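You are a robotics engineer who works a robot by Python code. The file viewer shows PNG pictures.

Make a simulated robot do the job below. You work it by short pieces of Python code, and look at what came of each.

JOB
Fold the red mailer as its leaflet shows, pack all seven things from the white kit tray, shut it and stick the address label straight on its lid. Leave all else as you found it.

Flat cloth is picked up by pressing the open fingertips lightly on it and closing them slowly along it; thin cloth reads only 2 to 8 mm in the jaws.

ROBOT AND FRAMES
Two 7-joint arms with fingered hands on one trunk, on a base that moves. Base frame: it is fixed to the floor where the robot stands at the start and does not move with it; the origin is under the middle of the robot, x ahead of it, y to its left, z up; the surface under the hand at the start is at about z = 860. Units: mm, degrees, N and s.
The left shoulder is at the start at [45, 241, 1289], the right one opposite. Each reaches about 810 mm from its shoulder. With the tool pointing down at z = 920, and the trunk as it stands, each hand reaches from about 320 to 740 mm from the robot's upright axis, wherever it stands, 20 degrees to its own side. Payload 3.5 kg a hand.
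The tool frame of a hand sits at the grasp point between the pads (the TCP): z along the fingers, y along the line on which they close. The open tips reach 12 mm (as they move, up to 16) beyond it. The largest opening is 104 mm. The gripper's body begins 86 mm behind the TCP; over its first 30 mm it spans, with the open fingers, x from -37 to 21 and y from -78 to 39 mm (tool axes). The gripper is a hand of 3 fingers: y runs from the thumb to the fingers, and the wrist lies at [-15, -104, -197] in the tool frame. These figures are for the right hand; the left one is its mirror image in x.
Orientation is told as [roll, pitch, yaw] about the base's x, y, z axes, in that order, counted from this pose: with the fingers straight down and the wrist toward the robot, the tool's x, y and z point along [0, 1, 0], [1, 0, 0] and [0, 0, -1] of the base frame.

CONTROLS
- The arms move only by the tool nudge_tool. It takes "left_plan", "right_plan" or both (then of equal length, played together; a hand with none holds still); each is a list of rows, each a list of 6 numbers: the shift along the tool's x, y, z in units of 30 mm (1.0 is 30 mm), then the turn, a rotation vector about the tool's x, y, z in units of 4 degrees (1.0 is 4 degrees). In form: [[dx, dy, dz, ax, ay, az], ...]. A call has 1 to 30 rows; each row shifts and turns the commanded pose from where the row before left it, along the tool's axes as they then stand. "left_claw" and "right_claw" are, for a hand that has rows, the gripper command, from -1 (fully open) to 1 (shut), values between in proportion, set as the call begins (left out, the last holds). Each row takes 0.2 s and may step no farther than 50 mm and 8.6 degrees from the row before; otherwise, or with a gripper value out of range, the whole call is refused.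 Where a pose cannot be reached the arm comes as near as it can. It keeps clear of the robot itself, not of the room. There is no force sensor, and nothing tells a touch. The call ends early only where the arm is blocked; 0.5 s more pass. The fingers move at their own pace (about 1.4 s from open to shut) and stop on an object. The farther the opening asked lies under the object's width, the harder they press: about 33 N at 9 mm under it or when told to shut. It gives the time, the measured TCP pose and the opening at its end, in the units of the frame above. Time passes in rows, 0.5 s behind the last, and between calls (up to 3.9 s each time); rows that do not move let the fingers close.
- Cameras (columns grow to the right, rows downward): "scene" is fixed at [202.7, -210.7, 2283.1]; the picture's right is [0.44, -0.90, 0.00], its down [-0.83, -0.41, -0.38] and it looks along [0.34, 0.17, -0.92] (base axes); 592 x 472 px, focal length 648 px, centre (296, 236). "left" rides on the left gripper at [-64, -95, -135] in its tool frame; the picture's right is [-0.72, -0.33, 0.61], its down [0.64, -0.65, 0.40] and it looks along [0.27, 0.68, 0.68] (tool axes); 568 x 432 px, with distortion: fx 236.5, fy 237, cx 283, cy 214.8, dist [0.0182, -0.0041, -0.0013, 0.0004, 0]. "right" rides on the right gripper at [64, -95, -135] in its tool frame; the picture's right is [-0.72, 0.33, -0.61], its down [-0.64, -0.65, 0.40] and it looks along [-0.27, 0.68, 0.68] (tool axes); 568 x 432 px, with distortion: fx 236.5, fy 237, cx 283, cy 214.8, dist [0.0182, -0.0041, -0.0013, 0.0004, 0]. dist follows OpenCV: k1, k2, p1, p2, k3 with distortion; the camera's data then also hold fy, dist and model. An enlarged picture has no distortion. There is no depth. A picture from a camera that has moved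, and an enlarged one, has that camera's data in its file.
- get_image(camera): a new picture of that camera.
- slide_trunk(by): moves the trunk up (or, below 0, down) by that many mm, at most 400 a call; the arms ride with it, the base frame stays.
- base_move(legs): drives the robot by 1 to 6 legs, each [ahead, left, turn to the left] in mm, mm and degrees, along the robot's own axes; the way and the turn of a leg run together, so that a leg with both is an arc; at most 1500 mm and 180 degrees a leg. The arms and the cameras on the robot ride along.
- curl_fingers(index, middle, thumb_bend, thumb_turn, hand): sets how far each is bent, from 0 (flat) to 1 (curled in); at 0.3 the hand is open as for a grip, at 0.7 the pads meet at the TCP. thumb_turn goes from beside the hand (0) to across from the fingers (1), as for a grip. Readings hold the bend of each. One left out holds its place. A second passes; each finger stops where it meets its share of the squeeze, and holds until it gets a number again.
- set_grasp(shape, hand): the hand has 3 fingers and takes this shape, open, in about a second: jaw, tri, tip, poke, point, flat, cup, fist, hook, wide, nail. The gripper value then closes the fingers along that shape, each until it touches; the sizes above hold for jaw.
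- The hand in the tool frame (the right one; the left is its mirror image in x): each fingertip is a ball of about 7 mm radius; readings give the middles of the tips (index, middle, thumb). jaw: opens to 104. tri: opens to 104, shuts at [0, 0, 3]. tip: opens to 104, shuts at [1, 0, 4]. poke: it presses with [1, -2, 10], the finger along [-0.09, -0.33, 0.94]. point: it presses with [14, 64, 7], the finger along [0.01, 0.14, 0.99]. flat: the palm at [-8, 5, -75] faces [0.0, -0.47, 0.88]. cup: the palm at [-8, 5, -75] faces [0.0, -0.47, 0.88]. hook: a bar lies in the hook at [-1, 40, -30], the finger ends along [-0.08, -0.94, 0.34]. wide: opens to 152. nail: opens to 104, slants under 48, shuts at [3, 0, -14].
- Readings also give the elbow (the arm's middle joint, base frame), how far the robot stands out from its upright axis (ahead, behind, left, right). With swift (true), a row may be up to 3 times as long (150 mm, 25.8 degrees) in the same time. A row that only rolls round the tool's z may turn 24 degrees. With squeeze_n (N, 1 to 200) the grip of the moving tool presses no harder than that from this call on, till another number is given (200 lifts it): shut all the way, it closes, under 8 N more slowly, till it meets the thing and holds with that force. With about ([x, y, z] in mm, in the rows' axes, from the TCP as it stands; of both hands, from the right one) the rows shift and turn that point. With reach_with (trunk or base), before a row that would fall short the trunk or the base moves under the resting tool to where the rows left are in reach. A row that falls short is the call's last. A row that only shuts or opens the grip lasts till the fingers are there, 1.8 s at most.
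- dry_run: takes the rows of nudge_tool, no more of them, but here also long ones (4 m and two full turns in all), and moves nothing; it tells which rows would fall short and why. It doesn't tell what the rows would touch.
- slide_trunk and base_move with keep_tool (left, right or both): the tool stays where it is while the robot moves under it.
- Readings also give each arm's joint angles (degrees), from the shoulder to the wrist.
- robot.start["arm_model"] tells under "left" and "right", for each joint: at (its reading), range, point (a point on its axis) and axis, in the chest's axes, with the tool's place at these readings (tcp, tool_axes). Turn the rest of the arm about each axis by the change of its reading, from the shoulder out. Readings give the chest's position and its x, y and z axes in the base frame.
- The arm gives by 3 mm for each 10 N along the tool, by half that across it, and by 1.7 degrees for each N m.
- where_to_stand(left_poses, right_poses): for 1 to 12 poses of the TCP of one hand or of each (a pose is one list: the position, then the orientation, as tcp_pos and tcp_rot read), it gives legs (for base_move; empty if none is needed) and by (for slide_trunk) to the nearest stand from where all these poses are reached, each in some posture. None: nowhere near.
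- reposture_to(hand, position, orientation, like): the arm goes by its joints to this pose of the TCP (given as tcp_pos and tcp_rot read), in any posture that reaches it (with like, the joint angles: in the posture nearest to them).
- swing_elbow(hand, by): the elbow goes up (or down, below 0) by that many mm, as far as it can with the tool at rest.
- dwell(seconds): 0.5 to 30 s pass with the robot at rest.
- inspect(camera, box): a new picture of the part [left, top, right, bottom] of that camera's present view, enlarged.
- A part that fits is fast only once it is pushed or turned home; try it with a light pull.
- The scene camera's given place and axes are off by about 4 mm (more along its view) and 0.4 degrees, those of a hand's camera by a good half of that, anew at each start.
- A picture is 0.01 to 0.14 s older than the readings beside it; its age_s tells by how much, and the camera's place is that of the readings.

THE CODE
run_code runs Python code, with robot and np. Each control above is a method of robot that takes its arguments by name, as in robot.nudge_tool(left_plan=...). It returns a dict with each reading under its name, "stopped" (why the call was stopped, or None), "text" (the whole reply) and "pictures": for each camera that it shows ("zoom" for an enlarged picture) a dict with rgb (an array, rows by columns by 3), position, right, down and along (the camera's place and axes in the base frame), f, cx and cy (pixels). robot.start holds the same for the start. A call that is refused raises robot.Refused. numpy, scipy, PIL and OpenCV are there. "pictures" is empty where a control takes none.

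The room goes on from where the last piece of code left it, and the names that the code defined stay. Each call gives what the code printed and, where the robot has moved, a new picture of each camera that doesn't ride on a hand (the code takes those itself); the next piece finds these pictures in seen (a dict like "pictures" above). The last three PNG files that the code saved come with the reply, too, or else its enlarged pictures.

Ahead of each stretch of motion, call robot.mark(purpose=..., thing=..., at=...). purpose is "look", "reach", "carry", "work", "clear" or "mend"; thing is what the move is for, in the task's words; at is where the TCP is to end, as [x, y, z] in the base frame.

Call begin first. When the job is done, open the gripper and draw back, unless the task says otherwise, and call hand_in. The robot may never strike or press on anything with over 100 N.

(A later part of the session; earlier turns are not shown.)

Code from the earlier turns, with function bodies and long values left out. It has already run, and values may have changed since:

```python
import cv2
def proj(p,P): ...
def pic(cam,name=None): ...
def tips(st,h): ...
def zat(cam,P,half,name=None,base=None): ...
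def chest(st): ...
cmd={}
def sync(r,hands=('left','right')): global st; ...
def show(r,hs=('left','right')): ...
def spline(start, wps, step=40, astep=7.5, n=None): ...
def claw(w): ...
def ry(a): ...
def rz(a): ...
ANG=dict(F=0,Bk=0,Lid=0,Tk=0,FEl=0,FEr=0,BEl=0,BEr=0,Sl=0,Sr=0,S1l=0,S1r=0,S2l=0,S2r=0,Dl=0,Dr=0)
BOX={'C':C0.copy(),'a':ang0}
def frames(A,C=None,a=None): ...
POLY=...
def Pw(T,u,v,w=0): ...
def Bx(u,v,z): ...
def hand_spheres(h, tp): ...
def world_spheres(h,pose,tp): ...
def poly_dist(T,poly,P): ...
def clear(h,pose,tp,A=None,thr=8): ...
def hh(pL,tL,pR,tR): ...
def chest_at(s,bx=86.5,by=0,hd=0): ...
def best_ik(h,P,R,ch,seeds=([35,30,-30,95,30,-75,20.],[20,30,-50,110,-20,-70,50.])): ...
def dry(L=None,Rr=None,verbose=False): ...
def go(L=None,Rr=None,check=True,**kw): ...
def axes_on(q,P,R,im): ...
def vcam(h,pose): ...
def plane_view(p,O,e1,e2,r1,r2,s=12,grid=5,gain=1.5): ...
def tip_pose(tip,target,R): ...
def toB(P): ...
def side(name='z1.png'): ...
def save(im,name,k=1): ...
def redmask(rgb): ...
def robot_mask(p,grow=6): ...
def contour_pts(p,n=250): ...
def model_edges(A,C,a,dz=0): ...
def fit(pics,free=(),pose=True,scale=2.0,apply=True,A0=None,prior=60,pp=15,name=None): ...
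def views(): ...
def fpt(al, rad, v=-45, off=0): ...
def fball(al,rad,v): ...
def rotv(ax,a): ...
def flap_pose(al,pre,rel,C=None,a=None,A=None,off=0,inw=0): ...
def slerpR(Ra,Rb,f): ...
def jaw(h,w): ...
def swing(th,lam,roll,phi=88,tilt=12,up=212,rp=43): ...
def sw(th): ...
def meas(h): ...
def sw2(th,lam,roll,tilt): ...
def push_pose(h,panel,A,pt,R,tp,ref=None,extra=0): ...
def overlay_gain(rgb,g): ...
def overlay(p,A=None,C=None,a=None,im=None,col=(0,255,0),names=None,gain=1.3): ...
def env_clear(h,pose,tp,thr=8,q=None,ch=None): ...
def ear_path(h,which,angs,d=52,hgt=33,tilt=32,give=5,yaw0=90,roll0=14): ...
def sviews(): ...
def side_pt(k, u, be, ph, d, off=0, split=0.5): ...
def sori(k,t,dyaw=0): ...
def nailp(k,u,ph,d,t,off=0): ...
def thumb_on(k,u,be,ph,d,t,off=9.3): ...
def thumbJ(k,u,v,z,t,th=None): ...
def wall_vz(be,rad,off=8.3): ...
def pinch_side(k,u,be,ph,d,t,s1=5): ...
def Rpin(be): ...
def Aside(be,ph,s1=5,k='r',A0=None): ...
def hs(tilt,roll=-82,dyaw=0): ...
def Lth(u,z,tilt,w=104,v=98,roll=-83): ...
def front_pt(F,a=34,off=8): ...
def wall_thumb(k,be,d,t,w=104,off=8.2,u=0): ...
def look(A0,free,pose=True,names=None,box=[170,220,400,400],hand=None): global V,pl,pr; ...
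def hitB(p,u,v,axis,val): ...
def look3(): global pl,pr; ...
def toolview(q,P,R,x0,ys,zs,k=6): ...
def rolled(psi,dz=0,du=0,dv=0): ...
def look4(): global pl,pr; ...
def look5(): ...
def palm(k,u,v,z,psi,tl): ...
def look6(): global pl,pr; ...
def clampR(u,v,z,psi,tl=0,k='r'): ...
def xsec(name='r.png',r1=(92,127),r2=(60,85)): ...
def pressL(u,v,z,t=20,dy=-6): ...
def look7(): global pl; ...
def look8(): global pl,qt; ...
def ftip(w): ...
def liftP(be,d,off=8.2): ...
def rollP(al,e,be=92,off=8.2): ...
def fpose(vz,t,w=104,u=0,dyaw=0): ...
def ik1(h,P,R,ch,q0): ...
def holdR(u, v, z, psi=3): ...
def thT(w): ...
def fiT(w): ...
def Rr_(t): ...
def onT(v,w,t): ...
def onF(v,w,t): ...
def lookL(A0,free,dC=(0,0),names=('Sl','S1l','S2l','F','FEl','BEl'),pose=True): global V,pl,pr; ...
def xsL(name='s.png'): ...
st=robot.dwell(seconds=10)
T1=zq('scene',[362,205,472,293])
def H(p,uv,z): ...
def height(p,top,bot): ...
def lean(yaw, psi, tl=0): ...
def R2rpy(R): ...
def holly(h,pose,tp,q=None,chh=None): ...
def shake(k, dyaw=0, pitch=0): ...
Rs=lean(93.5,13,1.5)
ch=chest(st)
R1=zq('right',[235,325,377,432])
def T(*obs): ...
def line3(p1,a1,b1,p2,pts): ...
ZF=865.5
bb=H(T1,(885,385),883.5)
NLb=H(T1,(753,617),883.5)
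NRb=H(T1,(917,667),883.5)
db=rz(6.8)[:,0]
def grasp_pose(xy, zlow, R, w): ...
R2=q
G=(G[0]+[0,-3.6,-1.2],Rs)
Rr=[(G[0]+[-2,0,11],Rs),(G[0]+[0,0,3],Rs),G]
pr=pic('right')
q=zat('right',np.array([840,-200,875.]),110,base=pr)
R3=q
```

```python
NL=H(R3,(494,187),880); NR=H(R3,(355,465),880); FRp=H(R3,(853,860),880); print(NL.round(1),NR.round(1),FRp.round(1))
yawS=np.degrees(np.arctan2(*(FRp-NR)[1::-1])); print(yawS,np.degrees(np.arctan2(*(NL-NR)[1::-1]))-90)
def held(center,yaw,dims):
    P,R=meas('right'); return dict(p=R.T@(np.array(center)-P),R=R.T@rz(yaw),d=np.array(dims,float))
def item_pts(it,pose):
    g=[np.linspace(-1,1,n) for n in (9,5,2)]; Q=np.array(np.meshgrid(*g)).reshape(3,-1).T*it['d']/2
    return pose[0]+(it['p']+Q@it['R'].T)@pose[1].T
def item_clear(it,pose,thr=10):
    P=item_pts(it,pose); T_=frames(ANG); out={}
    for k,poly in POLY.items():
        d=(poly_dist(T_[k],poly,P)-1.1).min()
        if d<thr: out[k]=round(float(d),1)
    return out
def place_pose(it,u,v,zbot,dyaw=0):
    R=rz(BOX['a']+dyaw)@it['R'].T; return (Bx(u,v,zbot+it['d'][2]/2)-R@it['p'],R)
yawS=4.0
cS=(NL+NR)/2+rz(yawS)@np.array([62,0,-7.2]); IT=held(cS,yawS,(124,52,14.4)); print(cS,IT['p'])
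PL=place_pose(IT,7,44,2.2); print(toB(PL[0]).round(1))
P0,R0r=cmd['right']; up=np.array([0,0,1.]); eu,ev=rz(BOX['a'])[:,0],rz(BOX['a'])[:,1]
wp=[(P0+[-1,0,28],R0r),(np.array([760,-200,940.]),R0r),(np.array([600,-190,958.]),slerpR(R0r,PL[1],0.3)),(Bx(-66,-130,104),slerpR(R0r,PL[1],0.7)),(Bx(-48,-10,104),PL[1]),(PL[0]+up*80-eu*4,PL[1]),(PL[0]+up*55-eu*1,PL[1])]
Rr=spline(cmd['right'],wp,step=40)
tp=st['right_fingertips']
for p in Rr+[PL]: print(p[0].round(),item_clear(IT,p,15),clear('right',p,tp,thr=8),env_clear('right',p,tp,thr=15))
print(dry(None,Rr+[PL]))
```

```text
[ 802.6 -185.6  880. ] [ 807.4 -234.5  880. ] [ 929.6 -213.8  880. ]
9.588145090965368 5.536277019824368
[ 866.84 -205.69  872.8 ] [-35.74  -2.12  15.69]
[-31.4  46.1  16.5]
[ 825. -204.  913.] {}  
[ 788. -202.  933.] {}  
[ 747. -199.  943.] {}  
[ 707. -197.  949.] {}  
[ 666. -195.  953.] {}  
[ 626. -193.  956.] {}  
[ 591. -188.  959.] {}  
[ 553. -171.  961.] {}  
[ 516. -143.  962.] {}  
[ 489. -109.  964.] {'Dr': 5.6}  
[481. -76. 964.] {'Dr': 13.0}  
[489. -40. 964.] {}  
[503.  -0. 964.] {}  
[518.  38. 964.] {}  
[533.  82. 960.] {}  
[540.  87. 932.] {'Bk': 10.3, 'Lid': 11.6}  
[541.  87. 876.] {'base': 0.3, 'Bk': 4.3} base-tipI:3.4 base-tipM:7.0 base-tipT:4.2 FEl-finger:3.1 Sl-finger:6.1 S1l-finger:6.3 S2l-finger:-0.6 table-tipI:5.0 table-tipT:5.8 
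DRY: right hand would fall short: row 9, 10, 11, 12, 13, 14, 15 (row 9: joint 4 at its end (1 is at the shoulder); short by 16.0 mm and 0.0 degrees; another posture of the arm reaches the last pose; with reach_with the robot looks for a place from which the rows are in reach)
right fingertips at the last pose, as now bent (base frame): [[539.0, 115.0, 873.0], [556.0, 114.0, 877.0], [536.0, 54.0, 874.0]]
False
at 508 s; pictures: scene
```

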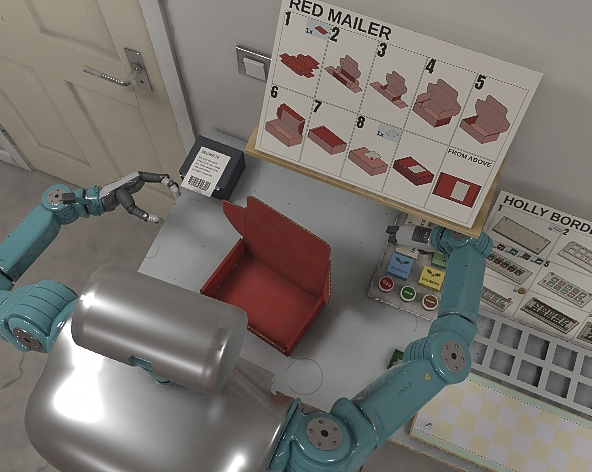

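```python
yawS=6.0
cS=(NL+NR)/2+rz(yawS)@np.array([62,0,-7.2]); IT=held(cS,yawS,(124,52,14.4))
PL=place_pose(IT,7,37,2.2); print(toB(PL[0]).round(1))
def trace(Rr,it=None,thr=14,q0=None):
    q=np.array(st['right_joint angles'] if q0 is None else q0); tp=st['right_fingertips']
    for p in Rr:
        q,e=ik1('right',p[0],p[1],ch,q); print(p[0].round(),toB(p[0]).round(),'q2',round(q[1]),'q4',round(q[3]),item_clear(it,p,thr) if it else '',clear('right',p,tp,thr=8),env_clear('right',p,tp,thr=15,q=q,ch=ch).replace('tray','T')[:60],'H',holly('right',p,tp,q,ch)[0])
wp=[(P0+[-1,0,28],R0r),(np.array([760,-200,938.]),R0r),(np.array([610,-192,950.]),rz(8)@R0r),(np.array([520,-150,953.]),rz(26)@R0r),(np.array([513,-80,953.]),rz(20)@R0r),(Bx(-36,-20,94),rz(10)@PL[1]),(PL[0]+up*72-eu*3,PL[1]),(PL[0]+up*50-eu*1,PL[1])]
Rr=spline(cmd['right'],wp,step=40)
trace(Rr+[PL],IT); print(dry(None,Rr+[PL]))
```

```text
[-31.3  38.3  16.5]
[ 824. -204.  913.] [ 292. -201.   53.] q2 34 q4 53 {}   H 42
[ 786. -202.  932.] [ 254. -204.   72.] q2 43 q4 72 {}   H 80
[ 745. -199.  940.] [ 212. -208.   80.] q2 50 q4 86 {}   H 103
[ 706. -198.  944.] [ 173. -212.   84.] q2 56 q4 97 {}   H 128
[ 665. -196.  947.] [ 133. -216.   87.] q2 62 q4 106 {}   H 157
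[ 625. -193.  949.] [  93. -219.   89.] q2 67 q4 115 {}   H 186
[ 585. -187.  951.] [  52. -219.   91.] q2 71 q4 122 {}   H 218
[ 542. -171.  952.] [   7. -209.   92.] q2 73 q4 130 {}   H 257
[ 519. -148.  953.] [ -18. -190.   93.] q2 70 q4 133 {'BEr': 9.2, 'Dr': 3.7, 'Sr': 6.7, 'S1r': 6.3, 'S2r': 6.3}   H 283
[ 514. -109.  953.] [ -29. -151.   93.] q2 63 q4 136 {'FEr': 12.8, 'BEr': 8.7, 'Dr': -0.7, 'Sr': 7.1, 'S1r': 5.7, 'S2r': 5.7}   H 309
[513. -69. 953.] [ -36. -113.   93.] q2 55 q4 138 {'FEr': 10.1, 'BEr': 13.4, 'Sr': 7.0, 'S1r': 5.9, 'S2r': 5.9}   H 328
[516. -38. 953.] [-37. -82.  93.] q2 48 q4 139 {'FEr': 10.0, 'Sr': 7.6, 'S1r': 6.3, 'S2r': 6.3}   H 332
[521.  -9. 954.] [-37. -52.  94.] q2 41 q4 139 {'Lid': 13.2}   H 324
[527.  24. 954.] [-36. -19.  94.] q2 32 q4 137 {'Lid': 12.8}   H 304
[534.  71. 951.] [-36.  29.  91.] q2 21 q4 132 {}   H 288
[539.  80. 926.] [-32.  38.  67.] q2 19 q4 128 {'Bk': 9.8, 'Lid': 11.9}   H 293
[540.  79. 876.] [-31.  38.  17.] q2 21 q4 122 {'base': 0.3, 'Bk': 4.3} base-tipI:3.4 base-tipM:7.0 base-tipT:4.2 S2l-finger:6.8 table-tipI:5.0 table-tipT:5.8  H 304
DRY: right hand would fall short: row 15 (row 15: the arm would meet the robot's body; short by 8.0 mm and 1.0 degrees; another posture of the arm reaches the last pose; with reach_with the robot looks for a place from which the rows are in reach)
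right fingertips at the last pose, as now bent (base frame): [[539.0, 108.0, 873.0], [556.0, 106.0, 877.0], [533.0, 47.0, 874.0]]
False
at 508 s; pictures: scene
```

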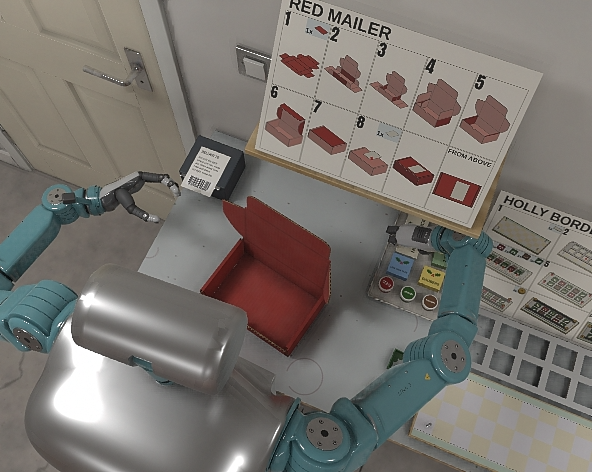

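```python
def shifted(Rr,d): return [(p[0]-np.array([d[0],d[1],0]),p[1]) for p in Rr]
for d in ((-36,0),(-36,15),(-45,10)):
  for vS in (37,20):
    PL=place_pose(IT,7,vS,2.2)
    wp=[(np.array([750,-200,940.]),R0r),(np.array([605,-192,952.]),rz(6)@R0r),(np.array([512,-158,957.]),rz(18)@R0r),(np.array([498,-85,957.]),rz(14)@R0r),(Bx(-40,-25,97),rz(7)@PL[1]),(PL[0]+up*74-eu*3,PL[1]),(PL[0]+up*50-eu*1,PL[1]),PL]
    Rr=spline((P0+[d[0],d[1],28],R0r),wp,step=40)
    print(d,vS,dry(None,shifted(Rr,d)))
  for n,G_ in (('brush',(np.array([829,-262,878.]),lean(86,30))),('daub',(np.array([772,-282,878.]),lean(93.7,22))),('tape',(np.array([771,-208,878.]),lean(93.5,12)))):
    print('   ',n,dry(None,shifted([(np.array([700,-240,930.]),G_[1]),(G_[0]+[0,0,30],G_[1]),G_],d)))
```

```text
(-36, 0) 37 True
(-36, 0) 20 True
    brush True
    daub True
    tape True
(-36, 15) 37 True
(-36, 15) 20 True
    brush True
    daub True
    tape True
(-45, 10) 37 True
(-45, 10) 20 True
    brush True
    daub True
    tape True
at 508 s; pictures: scene
```

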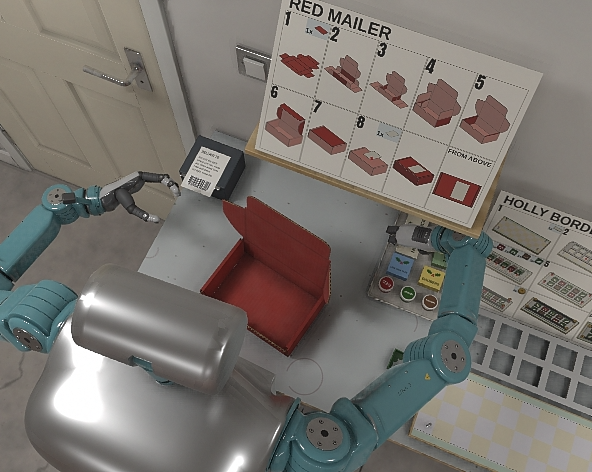

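```python
robot.mark(purpose='carry',thing='holly stencil box',at=[float(x) for x in place_pose(IT,7,37,2.2)[0].round()])
go(None,[(P0+[0,0,7],R0r),(P0+[-1,0,22],R0r),(P0+[-8,1,40],R0r),(P0+[-22,2,52],R0r)])
r=robot.base_move(legs=[[-40,0,0]]); sync(r); show(r,['right']); print(r['robot x, y, heading']); ch=chest(st)
pr=pic('right'); P_,R_=meas('right')
def draw_item(p,it,pose,gain=1.3):
    im=np.clip(p['rgb']*gain,0,255).astype(np.uint8); im=cv2.resize(im,None,fx=2,fy=2,interpolation=cv2.INTER_CUBIC)
    Q=np.array([[a,b,c] for c in (-1,1) for a,b in ((-1,-1),(1,-1),(1,1),(-1,1))])*it['d']/2; P=pose[0]+(it['p']+Q@it['R'].T)@pose[1].T; uv=proj(p,P)*2+0.5
    for i,j in [(0,1),(1,2),(2,3),(3,0),(4,5),(5,6),(6,7),(7,4),(0,4),(1,5),(2,6),(3,7)]: cv2.line(im,tuple(np.round(uv[i]).astype(int)),tuple(np.round(uv[j]).astype(int)),(0,255,0),1,cv2.LINE_AA)
    return im
q=zat('right',P_+R_@IT['p'],120,base=pr); save(draw_item(q,IT,(P_,R_)),'r.png')
q=zat('scene',P_+R_@IT['p'],55); save(draw_item(q,IT,(P_,R_)),'s.png')
```

```text
t 509.3 stopped: None
right [806.0, -202.1, 931.9] [-13.3, -1.4, 93.8] err [-0.8  0.2  2.4] [-0.  -0.3 -0. ] w 43.4 jaw [0.54, 0.54, 0.54, 1.0] 
   tips [[6.0, 28.4, 3.9], [-11.3, 28.2, 4.5], [1.5, -33.2, 3.3]] q [64.9, 39.2, -60.6, 63.9, 101.7, -68.2, -86.7] elb [512.0, -381.3, 1146.5]
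t 510.7 stopped: None
right [764.9, -202.9, 932.3] [-13.0, -1.5, 93.9] err [0. 0. 0.] [0. 0. 0.] w 43.4 jaw [0.54, 0.54, 0.54, 1.0] 
   tips [[6.0, 28.4, 3.9], [-11.3, 28.2, 4.5], [1.5, -33.2, 3.3]] q [65.1, 39.1, -60.5, 63.4, 101.9, -68.7, -86.8] elb [471.2, -379.8, 1146.8]
[192.7, 29.1, 0.3]
at 511 s; pictures: scene, r.png, s.png
```

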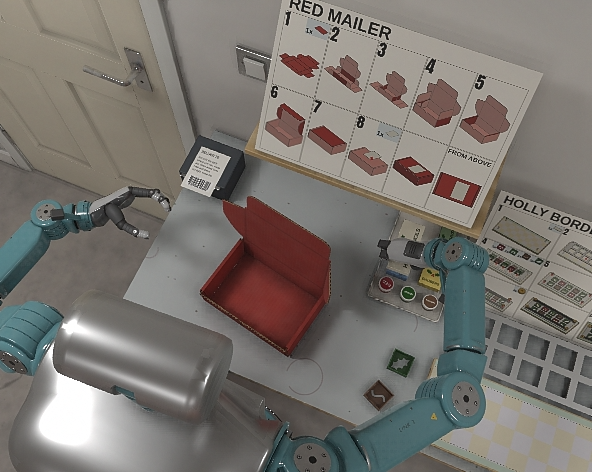

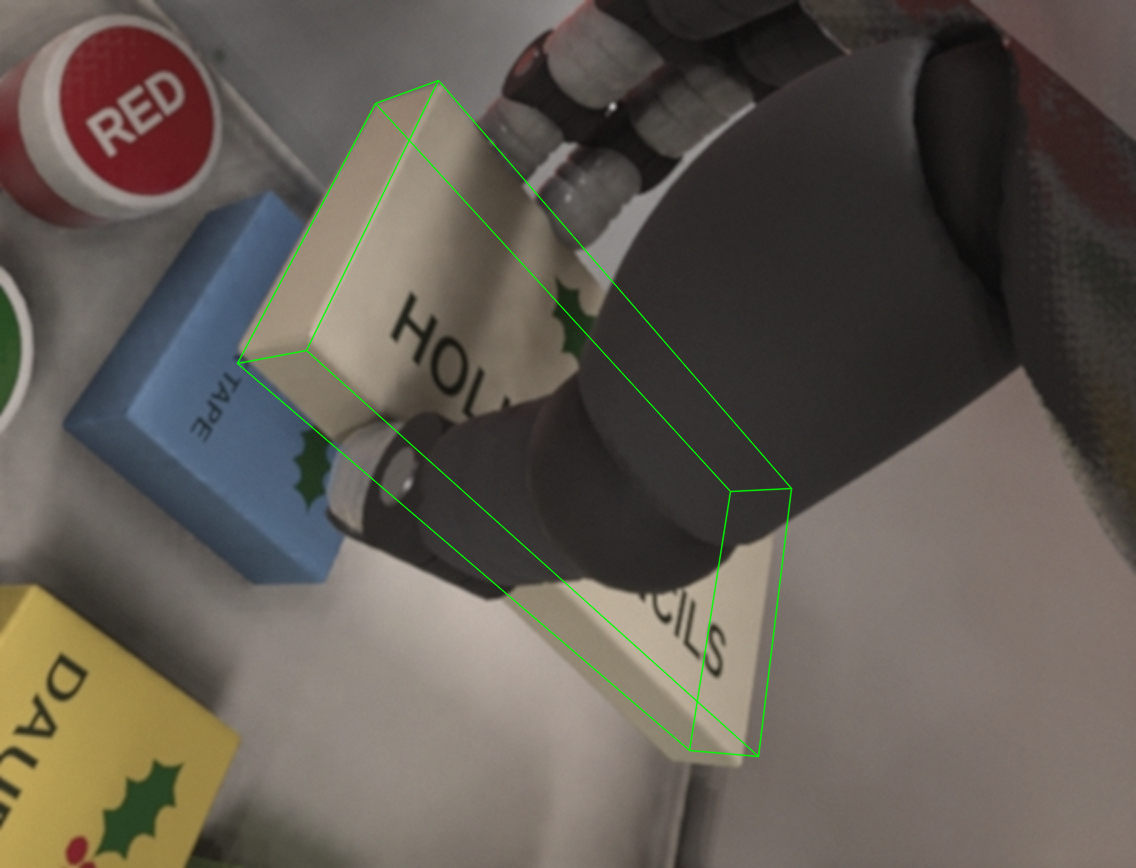

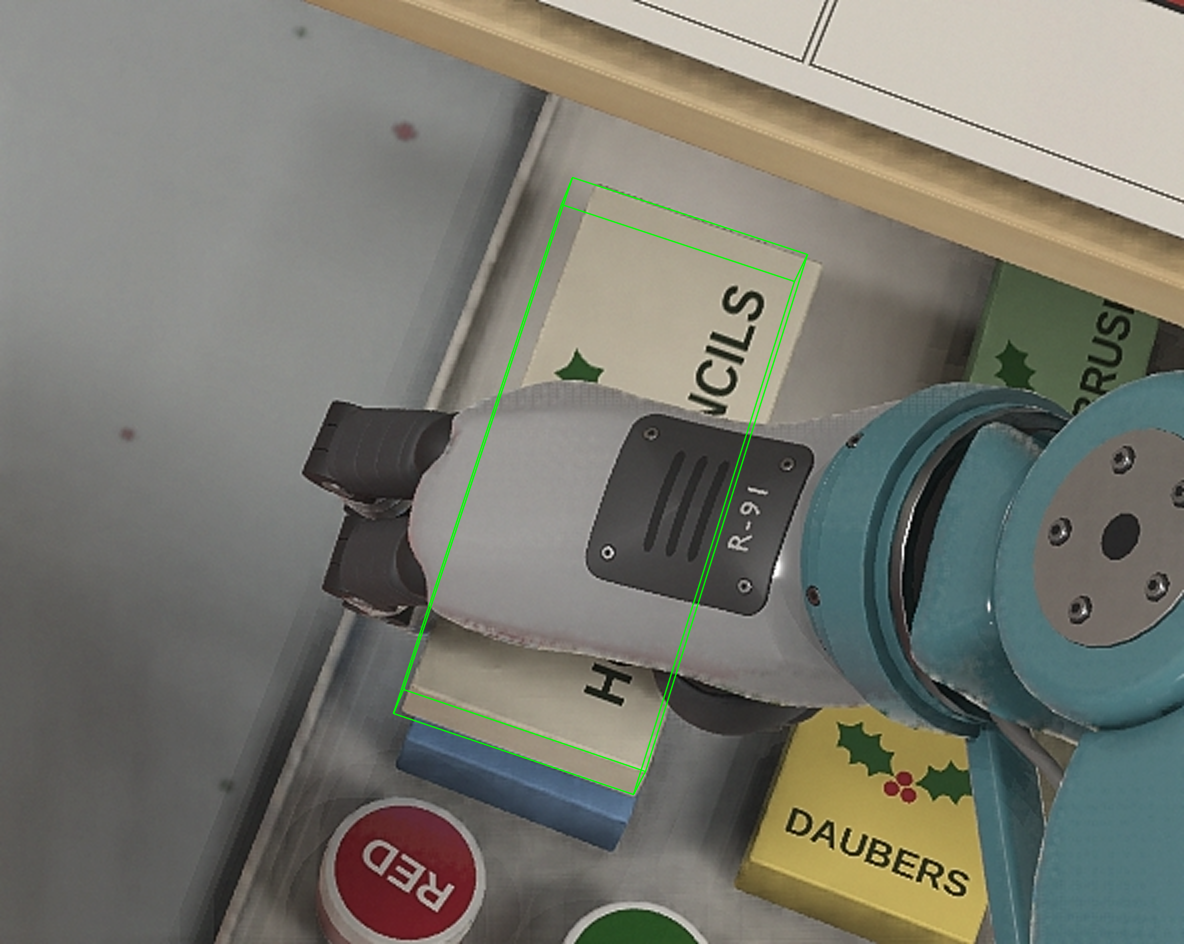

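```python
P0,R0r=meas('right'); c=P0+R0r@IT['p']+[0,-2.8,0]; IT=held(c,4.4,(124,52,14.4))
PL=place_pose(IT,6,37,2.2)
def carry_long(PL,R0r,zc=958):
    dz=PL[0][2]
    return [(np.array([600,-194,zc-5.]),rz(4)@R0r),(np.array([505,-162,zc]),rz(12)@R0r),(np.array([489,-88,zc]),rz(9)@R0r),(Bx(-44,-25,zc-861),rz(5)@PL[1]),(np.r_[PL[0][:2],zc-7]-eu*5,PL[1])]
wp=carry_long(PL,R0r)+[(PL[0]+up*48-eu*1.5,PL[1]),(PL[0]+up*12,PL[1])]
Rr=spline(cmd['right'],wp,step=40); trace(Rr,IT,thr=12); print(dry(None,Rr))
```

```text
[ 726. -202.  939.] [ 194. -214.   79.] q2 47 q4 79 {}   H 112
[ 687. -201.  944.] [ 155. -218.   84.] q2 53 q4 91 {}   H 139
[ 649. -198.  949.] [ 117. -221.   89.] q2 59 q4 101 {}   H 168
[ 611. -195.  952.] [  79. -223.   92.] q2 65 q4 110 {}   H 198
[ 571. -189.  955.] [  38. -223.   95.] q2 70 q4 119 {}   H 232
[ 528. -177.  957.] [  -5. -217.   97.] q2 74 q4 128 {}   H 271
[ 504. -160.  958.] [ -32. -204.   98.] q2 74 q4 133 {}   H 299
[ 493. -124.  958.] [ -48. -170.   98.] q2 68 q4 137 {'Dr': 8.1, 'S1r': 10.7, 'S2r': 10.7}   H 326
[489. -82. 958.] [ -58. -129.   98.] q2 59 q4 139 {'Dr': 6.7, 'S1r': 10.8, 'S2r': 10.8}   H 353
[497. -45. 958.] [-56. -91.  98.] q2 50 q4 139 {'Sr': 11.9, 'S1r': 10.6, 'S2r': 10.6}   H 366
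[510.  -7. 957.] [-48. -52.  97.] q2 40 q4 136 {}   H 352
[521.  32. 957.] [-43. -12.  97.] q2 30 q4 131 {}   H 329
[531.  76. 953.] [-39.  34.  93.] q2 21 q4 125 {}   H 314
[537.  81. 928.] [-34.  40.  68.] q2 20 q4 121 {'Bk': 11.6}   H 317
[539.  81. 889.] [-32.  40.  29.] q2 21 q4 116 {'Bk': 6.4} S1l-finger:6.7 S2l-finger:5.7  H 323
True
at 511 s; pictures: scene
```

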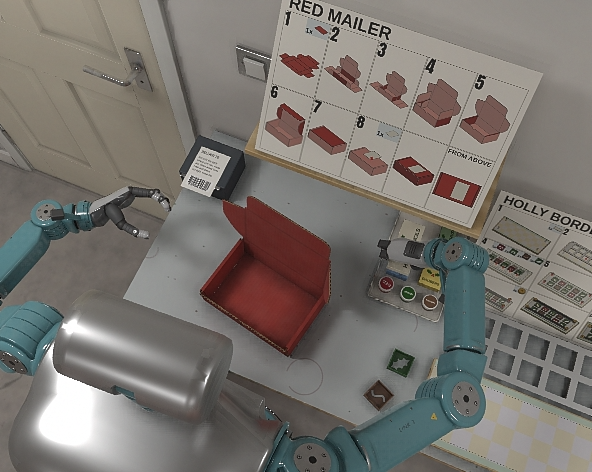

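```python
def carry_long(PL,R0r,zc=957):
    return [(np.array([600,-196,zc-5.]),rz(5)@R0r),(np.array([497,-168,zc]),rz(16)@R0r),(np.array([484,-88,zc]),rz(14)@R0r),(Bx(-45,-25,zc-861),rz(8)@PL[1]),(np.r_[PL[0][:2],zc-7]-eu*5,PL[1])]
wp=carry_long(PL,R0r)+[(PL[0]+up*48-eu*1.5,PL[1]),(PL[0]+up*12,PL[1])]
Rr=spline(cmd['right'],wp,step=40); print([item_clear(IT,p,11) for p in Rr])
go(None,Rr)
pr=pic('right'); P_,R_=meas('right')
q=zat('right',P_+R_@IT['p'],120,base=pr); im=draw_item(q,IT,(P_,R_)); save(im,'r.png')
q=zat('scene',P_+R_@IT['p'],65); save(draw_item(dict(q,rgb=overlay(q,ANG)),IT,(P_,R_),1),'s.png'); print(toB(item_pts(IT,(P_,R_))).min(0),toB(item_pts(IT,(P_,R_))).max(0))
```

```text
[{}, {}, {}, {}, {}, {}, {}, {'S1r': 9.7, 'S2r': 9.7}, {'S1r': 9.7, 'S2r': 9.7}, {'Sr': 10.9, 'S1r': 9.6, 'S2r': 9.6}, {}, {}, {}, {}, {'Bk': 6.4}]
t 514.1 stopped: None
right [540.5, 81.4, 888.1] [-13.1, -1.4, 81.1] err [ 1.5  0.2 -0.6] [-0.1 -0.1 -0.1] w 43.3 jaw [0.54, 0.54, 0.54, 1.0] 
   tips [[6.3, 26.3, 3.1], [-11.3, 28.2, 4.5], [1.5, -33.2, 3.3]] q [44.2, 21.3, -74.4, 116.0, 31.9, -64.7, -1.2] elb [437.1, -294.9, 1039.6]
[-54.6   11.24  13.52] [69.49 63.43 28.22]
at 514 s; pictures: scene, r.png, s.png
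```

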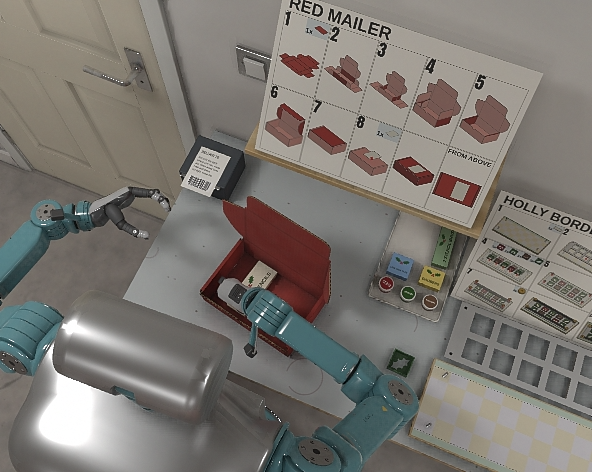

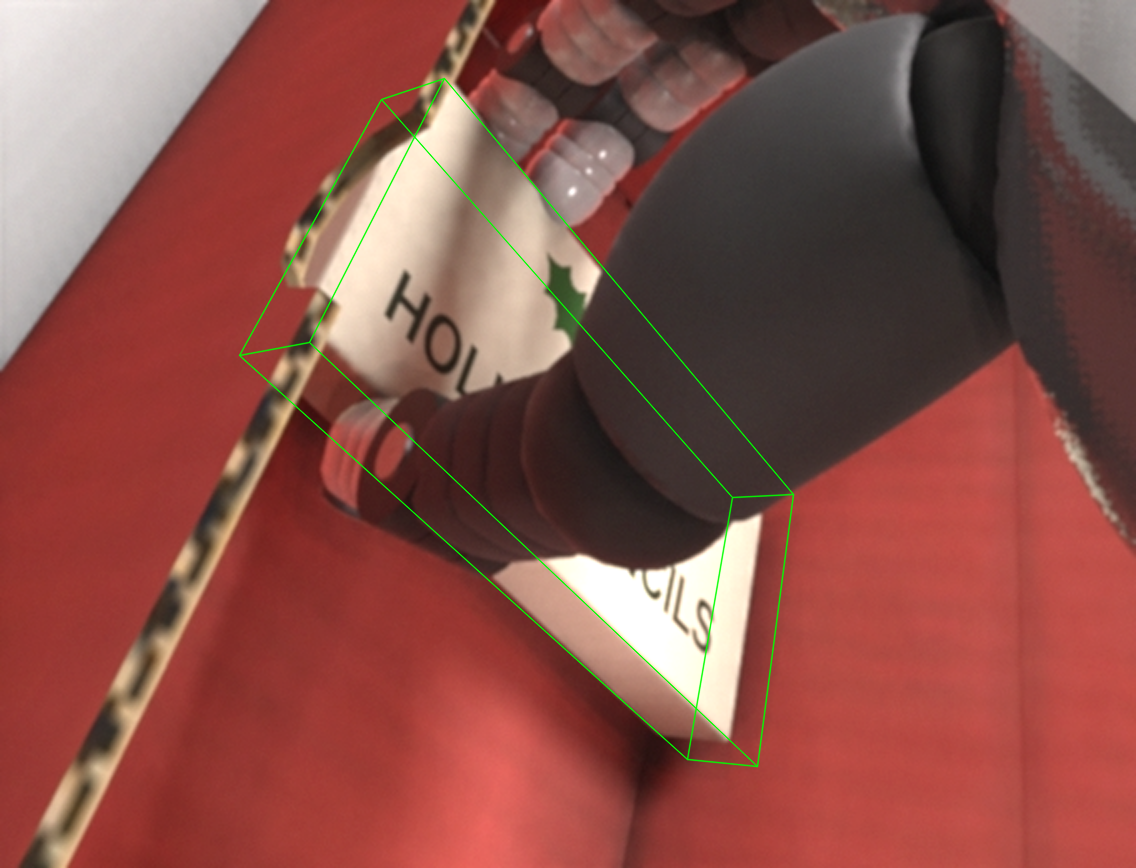

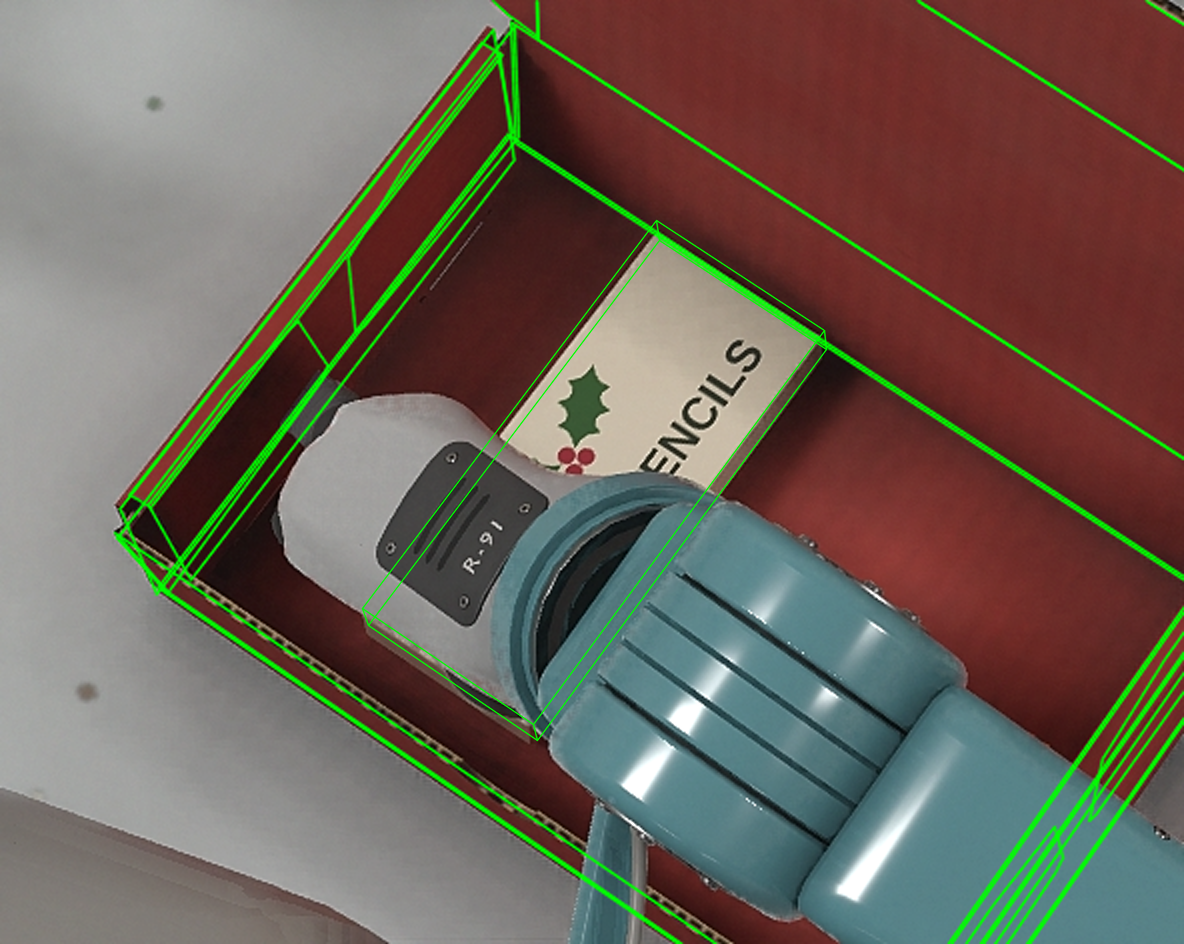

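```python
e=np.array(st['right_tcp_pos'])-cmd['right'][0]
PLc=(PL[0]-e+eu*0.5-ev*0.5+[0,0,0.3],PL[1])
go(None,[(PLc[0]+up*4,PL[1]),PLc],quiet=True); print(st['right_tcp_pos'])
def to_tray(G,zc=952,first=None):
    P,R=cmd['right']; b=toB(P)
    wp=[(np.r_[P[:2],max(P[2]+25,925)],R),(Bx(min(b[0],-10)-4,b[1]-35 if b[1]>-60 else b[1]-15,zc-860),slerpR(R,G[1],0.15)),(np.array([545,-172,zc]),slerpR(R,G[1],0.6)),(np.array([G[0][0]-85,G[0][1]+3,938.]),G[1]),(G[0]+[-14,0,36],G[1]),(G[0]+[-2,0,14],G[1])]
    return spline(cmd['right'],wp,step=42)
Rt=lean(93.7,12,0.5); G=grasp_pose((773,-207.6),876,Rt,49); G=(G[0]+[0,0,-1.2],Rt)
Rr=[cmd['right']]+to_tray(G)
print([c for c in [clear('right',p,jaw('right',63),thr=5) for p in Rr[2:]] if c])
robot.mark(purpose='clear',thing='holly stencil box',at=[float(x) for x in Rr[2][0].round()])
go(None,Rr[:3],rc=claw(63),quiet=True) if False else None
robot.mark(purpose='reach',thing='tape box',at=[float(x) for x in G[0].round()])
go(None,Rr,rc=claw(63)); print(tips(st,'right').round(1))
pr=pic('right'); q=zat('right',np.array([773,-207,878.]),100,base=pr); save(np.clip(q['rgb']*1.3,0,255).astype(np.uint8),'r.png',2)
SB=zat('scene',Bx(0,0,30),75); save(overlay(SB,ANG,gain=1.3),'s.png',2)
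```

```text
[538.7, 79.5, 877.9]
[]
t 519.4 stopped: None
right [770.3, -207.5, 895.0] [-11.8, -0.6, 93.8] err [1.5 0.3 1.3] [ 0.1  0.2 -0. ] w 64.3 jaw [0.46, 0.46, 0.45, 0.99] 
   tips [[6.3, 38.6, 4.0], [-11.2, 37.0, 4.4], [-0.7, -39.7, 2.9]] q [62.3, 34.1, -57.3, 54.4, 98.7, -69.9, -92.4] elb [479.0, -357.3, 1132.4]
[[ 762.4 -169.3  890.2]
 [ 779.7 -169.8  893.4]
 [ 774.2 -247.   891.9]]
at 519 s; pictures: scene, r.png, s.png
```

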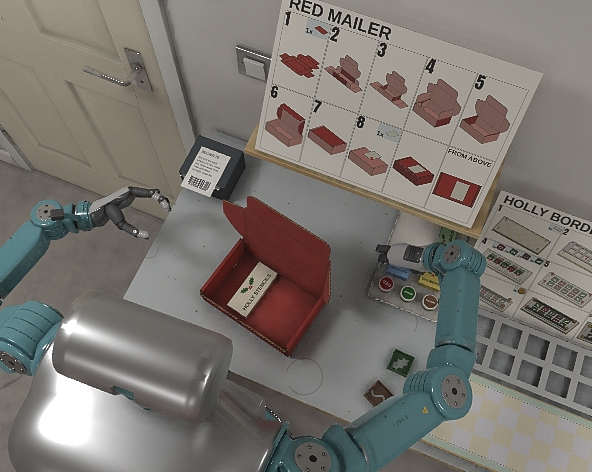

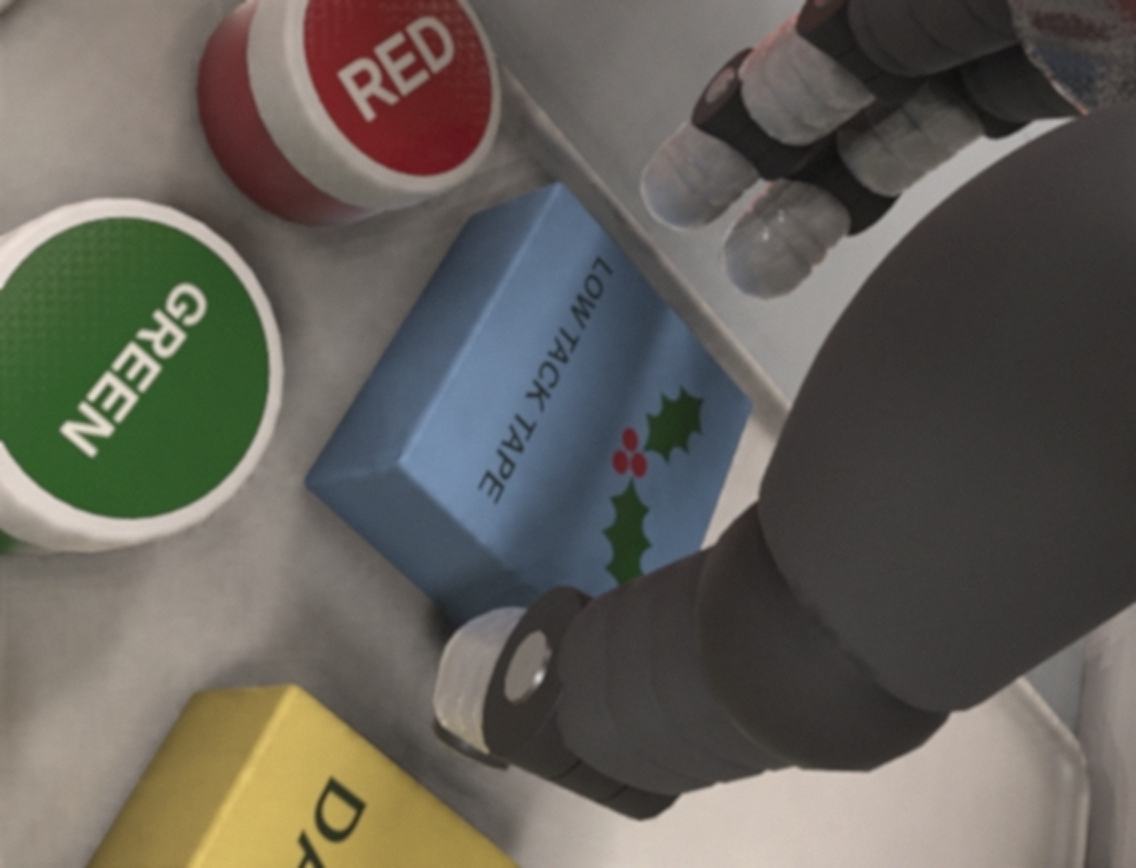

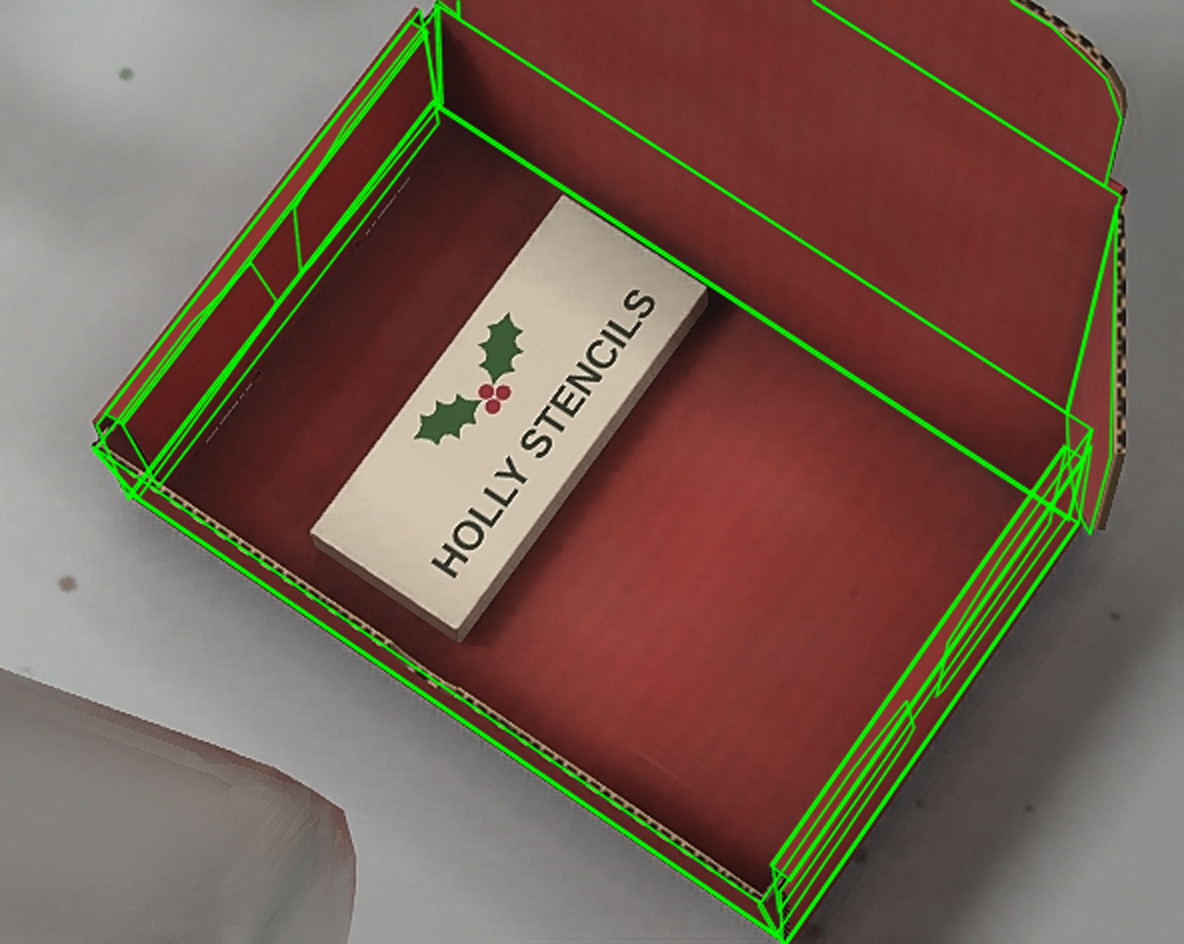

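```python
cs=np.array([toB(H(SB,q,876.6)) for q in ((562,198),(707,290),(459,628),(310,532))]); print(cs.round(1)); SC=cs.mean(0)
go(None,[(G[0]+[-1,0,4],Rt),(G[0]+[-1,0,0],Rt)],quiet=True)
go(None,[cmd['right']],rc=1,squeeze_n=15); tp_=tips(st,'right'); print(tp_.round(1))
assert 38<st['right_grip_width']<52
def held_auto(xy,yaw,dims):
    tp_=tips(st,'right'); d=rz(yaw)[:,1]; mid=(tp_[:2].mean(0)+tp_[2])/2; c=np.r_[xy,ZF+dims[2]/2]; c=c+d*((mid-c)@d); return held(c,yaw,dims)
IT=held_auto((773,-207.6),3.7,(49.5,49,19.6))
PL=place_pose(IT,SC[0]+33,SC[1],16.6)
def to_box(PL,zc=957,over=16):
    P,R=cmd['right']; b=toB(PL[0])
    wp=[(P+[-1,0,26],R),(np.array([P[0]-70,(P[1]-205)/2,938.]),R),(np.array([600,-192,zc-3.]),slerpR(R,PL[1],0.2)),(np.array([540,-150,zc]),slerpR(R,PL[1],0.5)),(Bx(min(b[0],-12)-6,min(-70,b[1]-25),zc-860),slerpR(R,PL[1],0.85)),(np.r_[PL[0][:2],zc-12]-eu*3-ev*2,PL[1]),(PL[0]+up*over,PL[1])]
    return spline(cmd['right'],wp,step=42)
Rr=to_box(PL); trace(Rr+[PL],IT,thr=12); print(dry(None,Rr+[PL]))
```

```text
[[ 67.   61.9  16.6]
 [ 67.7  10.3  16.6]
 [-55.4  10.   16.6]
 [-56.7  61.8  16.6]]
t 521.5 stopped: None
right [770.1, -207.9, 879.1] [-12.0, -0.5, 93.8] err [ 0.3 -0.1 -0.6] [ 0.  0. -0.] w 44.6 jaw [0.54, 0.54, 0.52, 1.0] 
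   tips [[6.0, 27.8, 4.3], [-11.0, 26.8, 4.3], [-0.7, -31.8, 3.1]] q [61.4, 32.8, -57.1, 51.7, 98.4, -69.0, -94.6] elb [481.0, -350.5, 1124.6]
[[ 763.3 -180.4  873.9]
 [ 780.  -180.4  877.4]
 [ 773.5 -239.5  875.9]]
[ 766. -208.  912.] [ 234. -213.   52.] q2 37 q4 60 {}   H 81
[ 731. -207.  930.] [ 200. -218.   70.] q2 45 q4 76 {}   H 103
[ 691. -206.  940.] [ 160. -222.   80.] q2 52 q4 89 {}   H 132
[ 654. -203.  947.] [ 123. -224.   87.] q2 58 q4 101 {}   H 163
[ 618. -196.  952.] [  86. -223.   92.] q2 64 q4 111 {}   H 195
[ 582. -186.  955.] [  49. -218.   95.] q2 68 q4 121 {}   H 228
[ 547. -163.  957.] [  11. -201.   97.] q2 70 q4 131 {}   H 269
[ 539. -135.  957.] [  -1. -174.   97.] q2 65 q4 134 {}   H 291
[538. -98. 957.] [  -7. -137.   97.] q2 57 q4 135 {'Sr': 11.9, 'S1r': 11.1, 'S2r': 11.2}   H 315
[537. -57. 957.] [-14. -97.  97.] q2 48 q4 134 {'S1r': 10.7, 'S2r': 10.7}   H 343
[538. -21. 957.] [-18. -61.  97.] q2 40 q4 133 {}   H 347
[558.  18. 955.] [ -4. -20.  95.] q2 31 q4 126 {}   H 328
[586.  53. 951.] [19. 19. 91.] q2 24 q4 116 {}   H 314
[603.  68. 944.] [33. 36. 84.] q2 21 q4 110 {}   H 310
[606.  70. 906.] [36. 38. 46.] q2 20 q4 106 {}   H 310
[606.  70. 890.] [36. 38. 30.] q2 20 q4 104 {'Bk': 11.2} S2l-finger:7.4  H 310
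True
at 521 s; pictures: scene
```

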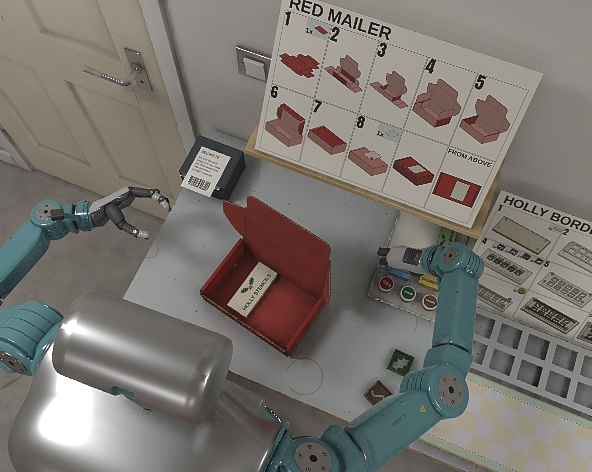

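```python
robot.mark(purpose='carry',thing='tape box',at=[float(x) for x in PL[0].round()])
Rr=[(cmd['right'][0]+up*8,Rt)]+Rr+[(PL[0]+up*5+[-1,0,0],PL[1]),(PL[0]+[-1.3,0,0.3],PL[1])]
go(None,Rr); print(toB(item_pts(IT,meas('right'))).min(0).round(1),toB(item_pts(IT,meas('right'))).max(0).round(1))
Pd=np.array([H(T1,q,885) for q in [(675,646),(896,728),(832,911),(611,829)]]); cD=Pd.mean(0); print(cD)
Rd=lean(93.7,21,0.5); G=grasp_pose((cD[0]-3,cD[1]+1.5),875.5,Rd,49)
Rr=[cmd['right']]+to_tray(G)
trace(Rr[1:]+[G]); print(holly('right',G,jaw('right',62)),dry(None,Rr+[G]))
pr=pic('right'); q=zat('right',meas('right')[0],100,base=pr); save(np.clip(q['rgb']*1.3,0,255).astype(np.uint8),'r.png',2)
```

```text
t 525.4 stopped: None
right [605.1, 71.4, 892.7] [-12.2, -0.7, 81.9] err [0.5 1.7 2.2] [ 0.2 -0.2  0.1] w 42.3 jaw [0.55, 0.55, 0.55, 1.0] 
   tips [[5.7, 27.3, 3.6], [-12.0, 27.2, 4.1], [-0.7, -31.8, 2.3]] q [50.9, 20.8, -71.5, 104.0, 45.1, -59.6, -11.5] elb [465.4, -291.2, 1058.6]
[12.8 13.  18.9] [62.5 62.1 38.9]
[ 778.31 -283.96  885.  ]
[604.  69. 928.] [34. 38. 68.] q2 21 q4 109    H 309
[565.  54. 948.] [-2. 17. 88.] q2 25 q4 120    H 315
[550.  30. 952.] [-13.  -9.  92.] q2 30 q4 126    H 326
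[548.  -5. 952.] [-11. -44.  92.] q2 38 q4 130    H 340
[547. -49. 952.] [ -6. -87.  92.] q2 48 q4 133    H 341
[546. -95. 952.] [   0. -133.   92.] q2 58 q4 135    H 310
[ 545. -138.  952.] [   6. -177.   92.] q2 68 q4 135    H 283
[ 545. -173.  952.] [  11. -211.   92.] q2 75 q4 133    H 264
[ 558. -204.  951.] [  28. -240.   91.] q2 79 q4 129    H 238
[ 588. -235.  949.] [  62. -266.   89.] q2 78 q4 120    H 199
[ 628. -260.  945.] [ 106. -285.   85.] q2 74 q4 108    H 156
[ 669. -276.  941.] [ 149. -295.   81.] q2 67 q4 96    H 114
[ 708. -281.  935.] [ 187. -294.   75.] q2 60 q4 85    H 78
[ 748. -283.  923.] [ 227. -290.   63.] q2 52 q4 71    H 40
[ 771. -283.  895.] [ 250. -287.   35.] q2 45 q4 58    H 14
[ 773. -283.  881.] [ 252. -286.   21.] q2 43 q4 54   T-tipI:6.4 T-tipM:12.3 T-tipT:9.5 H 9
(4, 'thumb') True
at 525 s; pictures: scene, r.png
```

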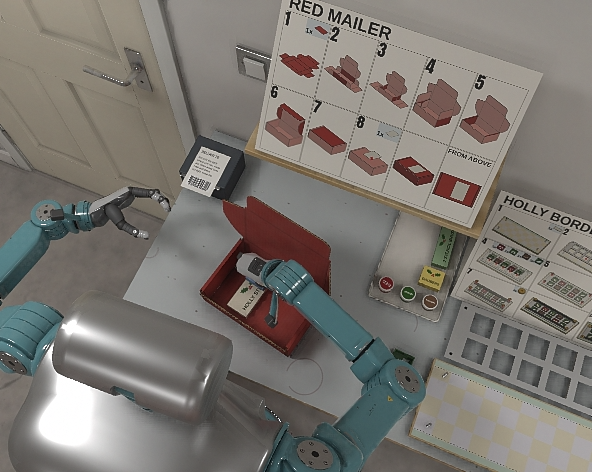

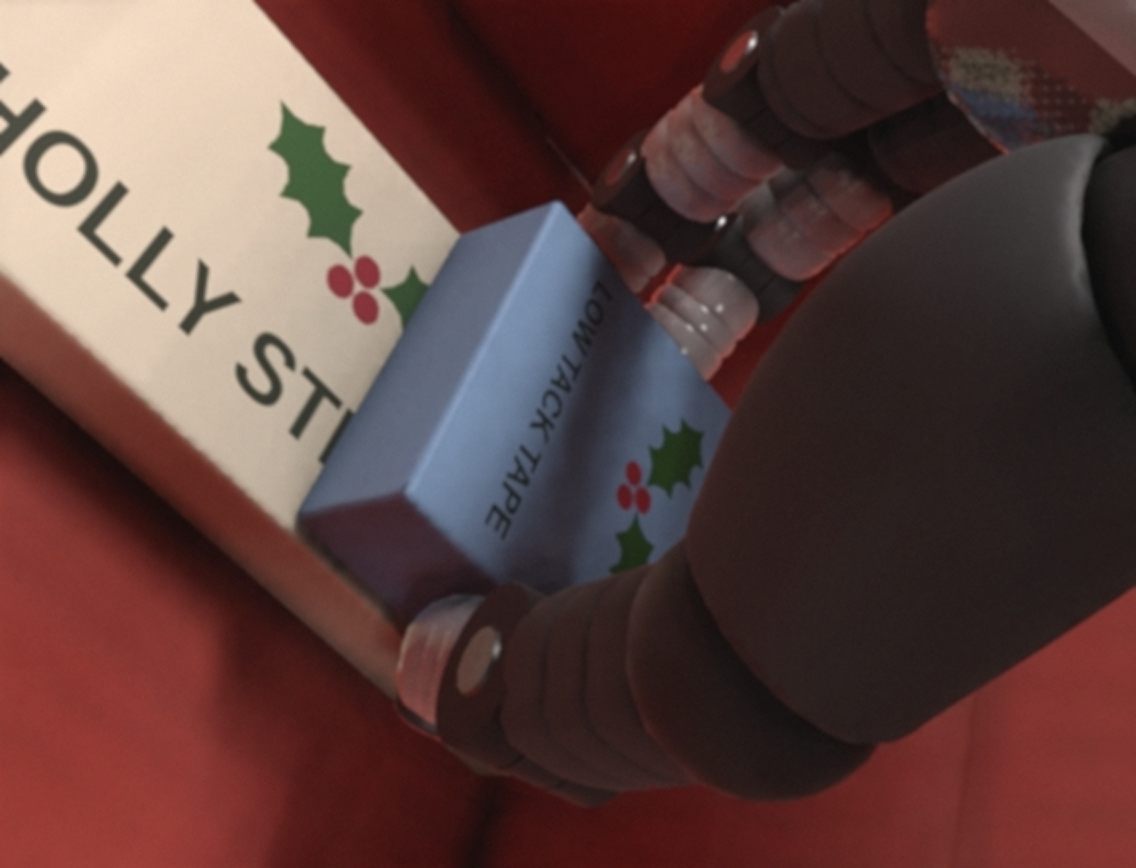

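```python
G=(G[0]+[-1,1.5,0],Rd)
def to_tray(G,zc=952):
    P,R=cmd['right']; b=toB(P)
    wp=[(np.r_[P[:2],max(P[2]+25,925)],R),(Bx(min(b[0],5)-4,b[1]-40 if b[1]>-50 else b[1]-20,zc-860),slerpR(R,G[1],0.15)),(np.array([552,-178,zc]),slerpR(R,G[1],0.6)),(np.array([G[0][0]-85,G[0][1]+(-200-G[0][1])*0.15,936.]),G[1]),(G[0]+[-18,0,36],G[1]),(G[0]+[-4,0,14],G[1])]
    return spline(cmd['right'],wp,step=42)
Rr=[cmd['right']]+to_tray(G)
print([c for c in [clear('right',p,jaw('right',63),thr=8) for p in Rr[2:]] if c])
robot.mark(purpose='reach',thing='daubers box',at=[float(x) for x in G[0].round()])
go(None,Rr,rc=claw(62)); print(tips(st,'right').round(1))
pr=pic('right'); q=zat('right',np.array([790,-300,900.]),130,base=pr); save(np.clip(q['rgb']*1.3,0,255).astype(np.uint8),'r.png',2); R4=q
SB=zat('scene',Bx(0,0,30),75); save(overlay(SB,ANG,gain=1.3),'s.png',2)
```

```text
[]
t 529.8 stopped: None
right [769.3, -282.2, 895.6] [-20.9, -0.6, 94.0] err [ 1.6 -1.   0.5] [0.1 0.1 0.1] w 61.7 jaw [0.46, 0.47, 0.47, 1.0] 
   tips [[5.8, 38.4, 4.3], [-11.6, 38.6, 3.7], [-0.4, -38.4, 3.2]] q [58.8, 44.3, -56.4, 57.7, 105.8, -64.9, -105.2] elb [444.3, -402.1, 1132.8]
[[ 762.7 -244.1  889.9]
 [ 778.7 -242.9  896.7]
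 [ 773.5 -320.4  892.4]]
at 530 s; pictures: scene, r.png, s.png
```

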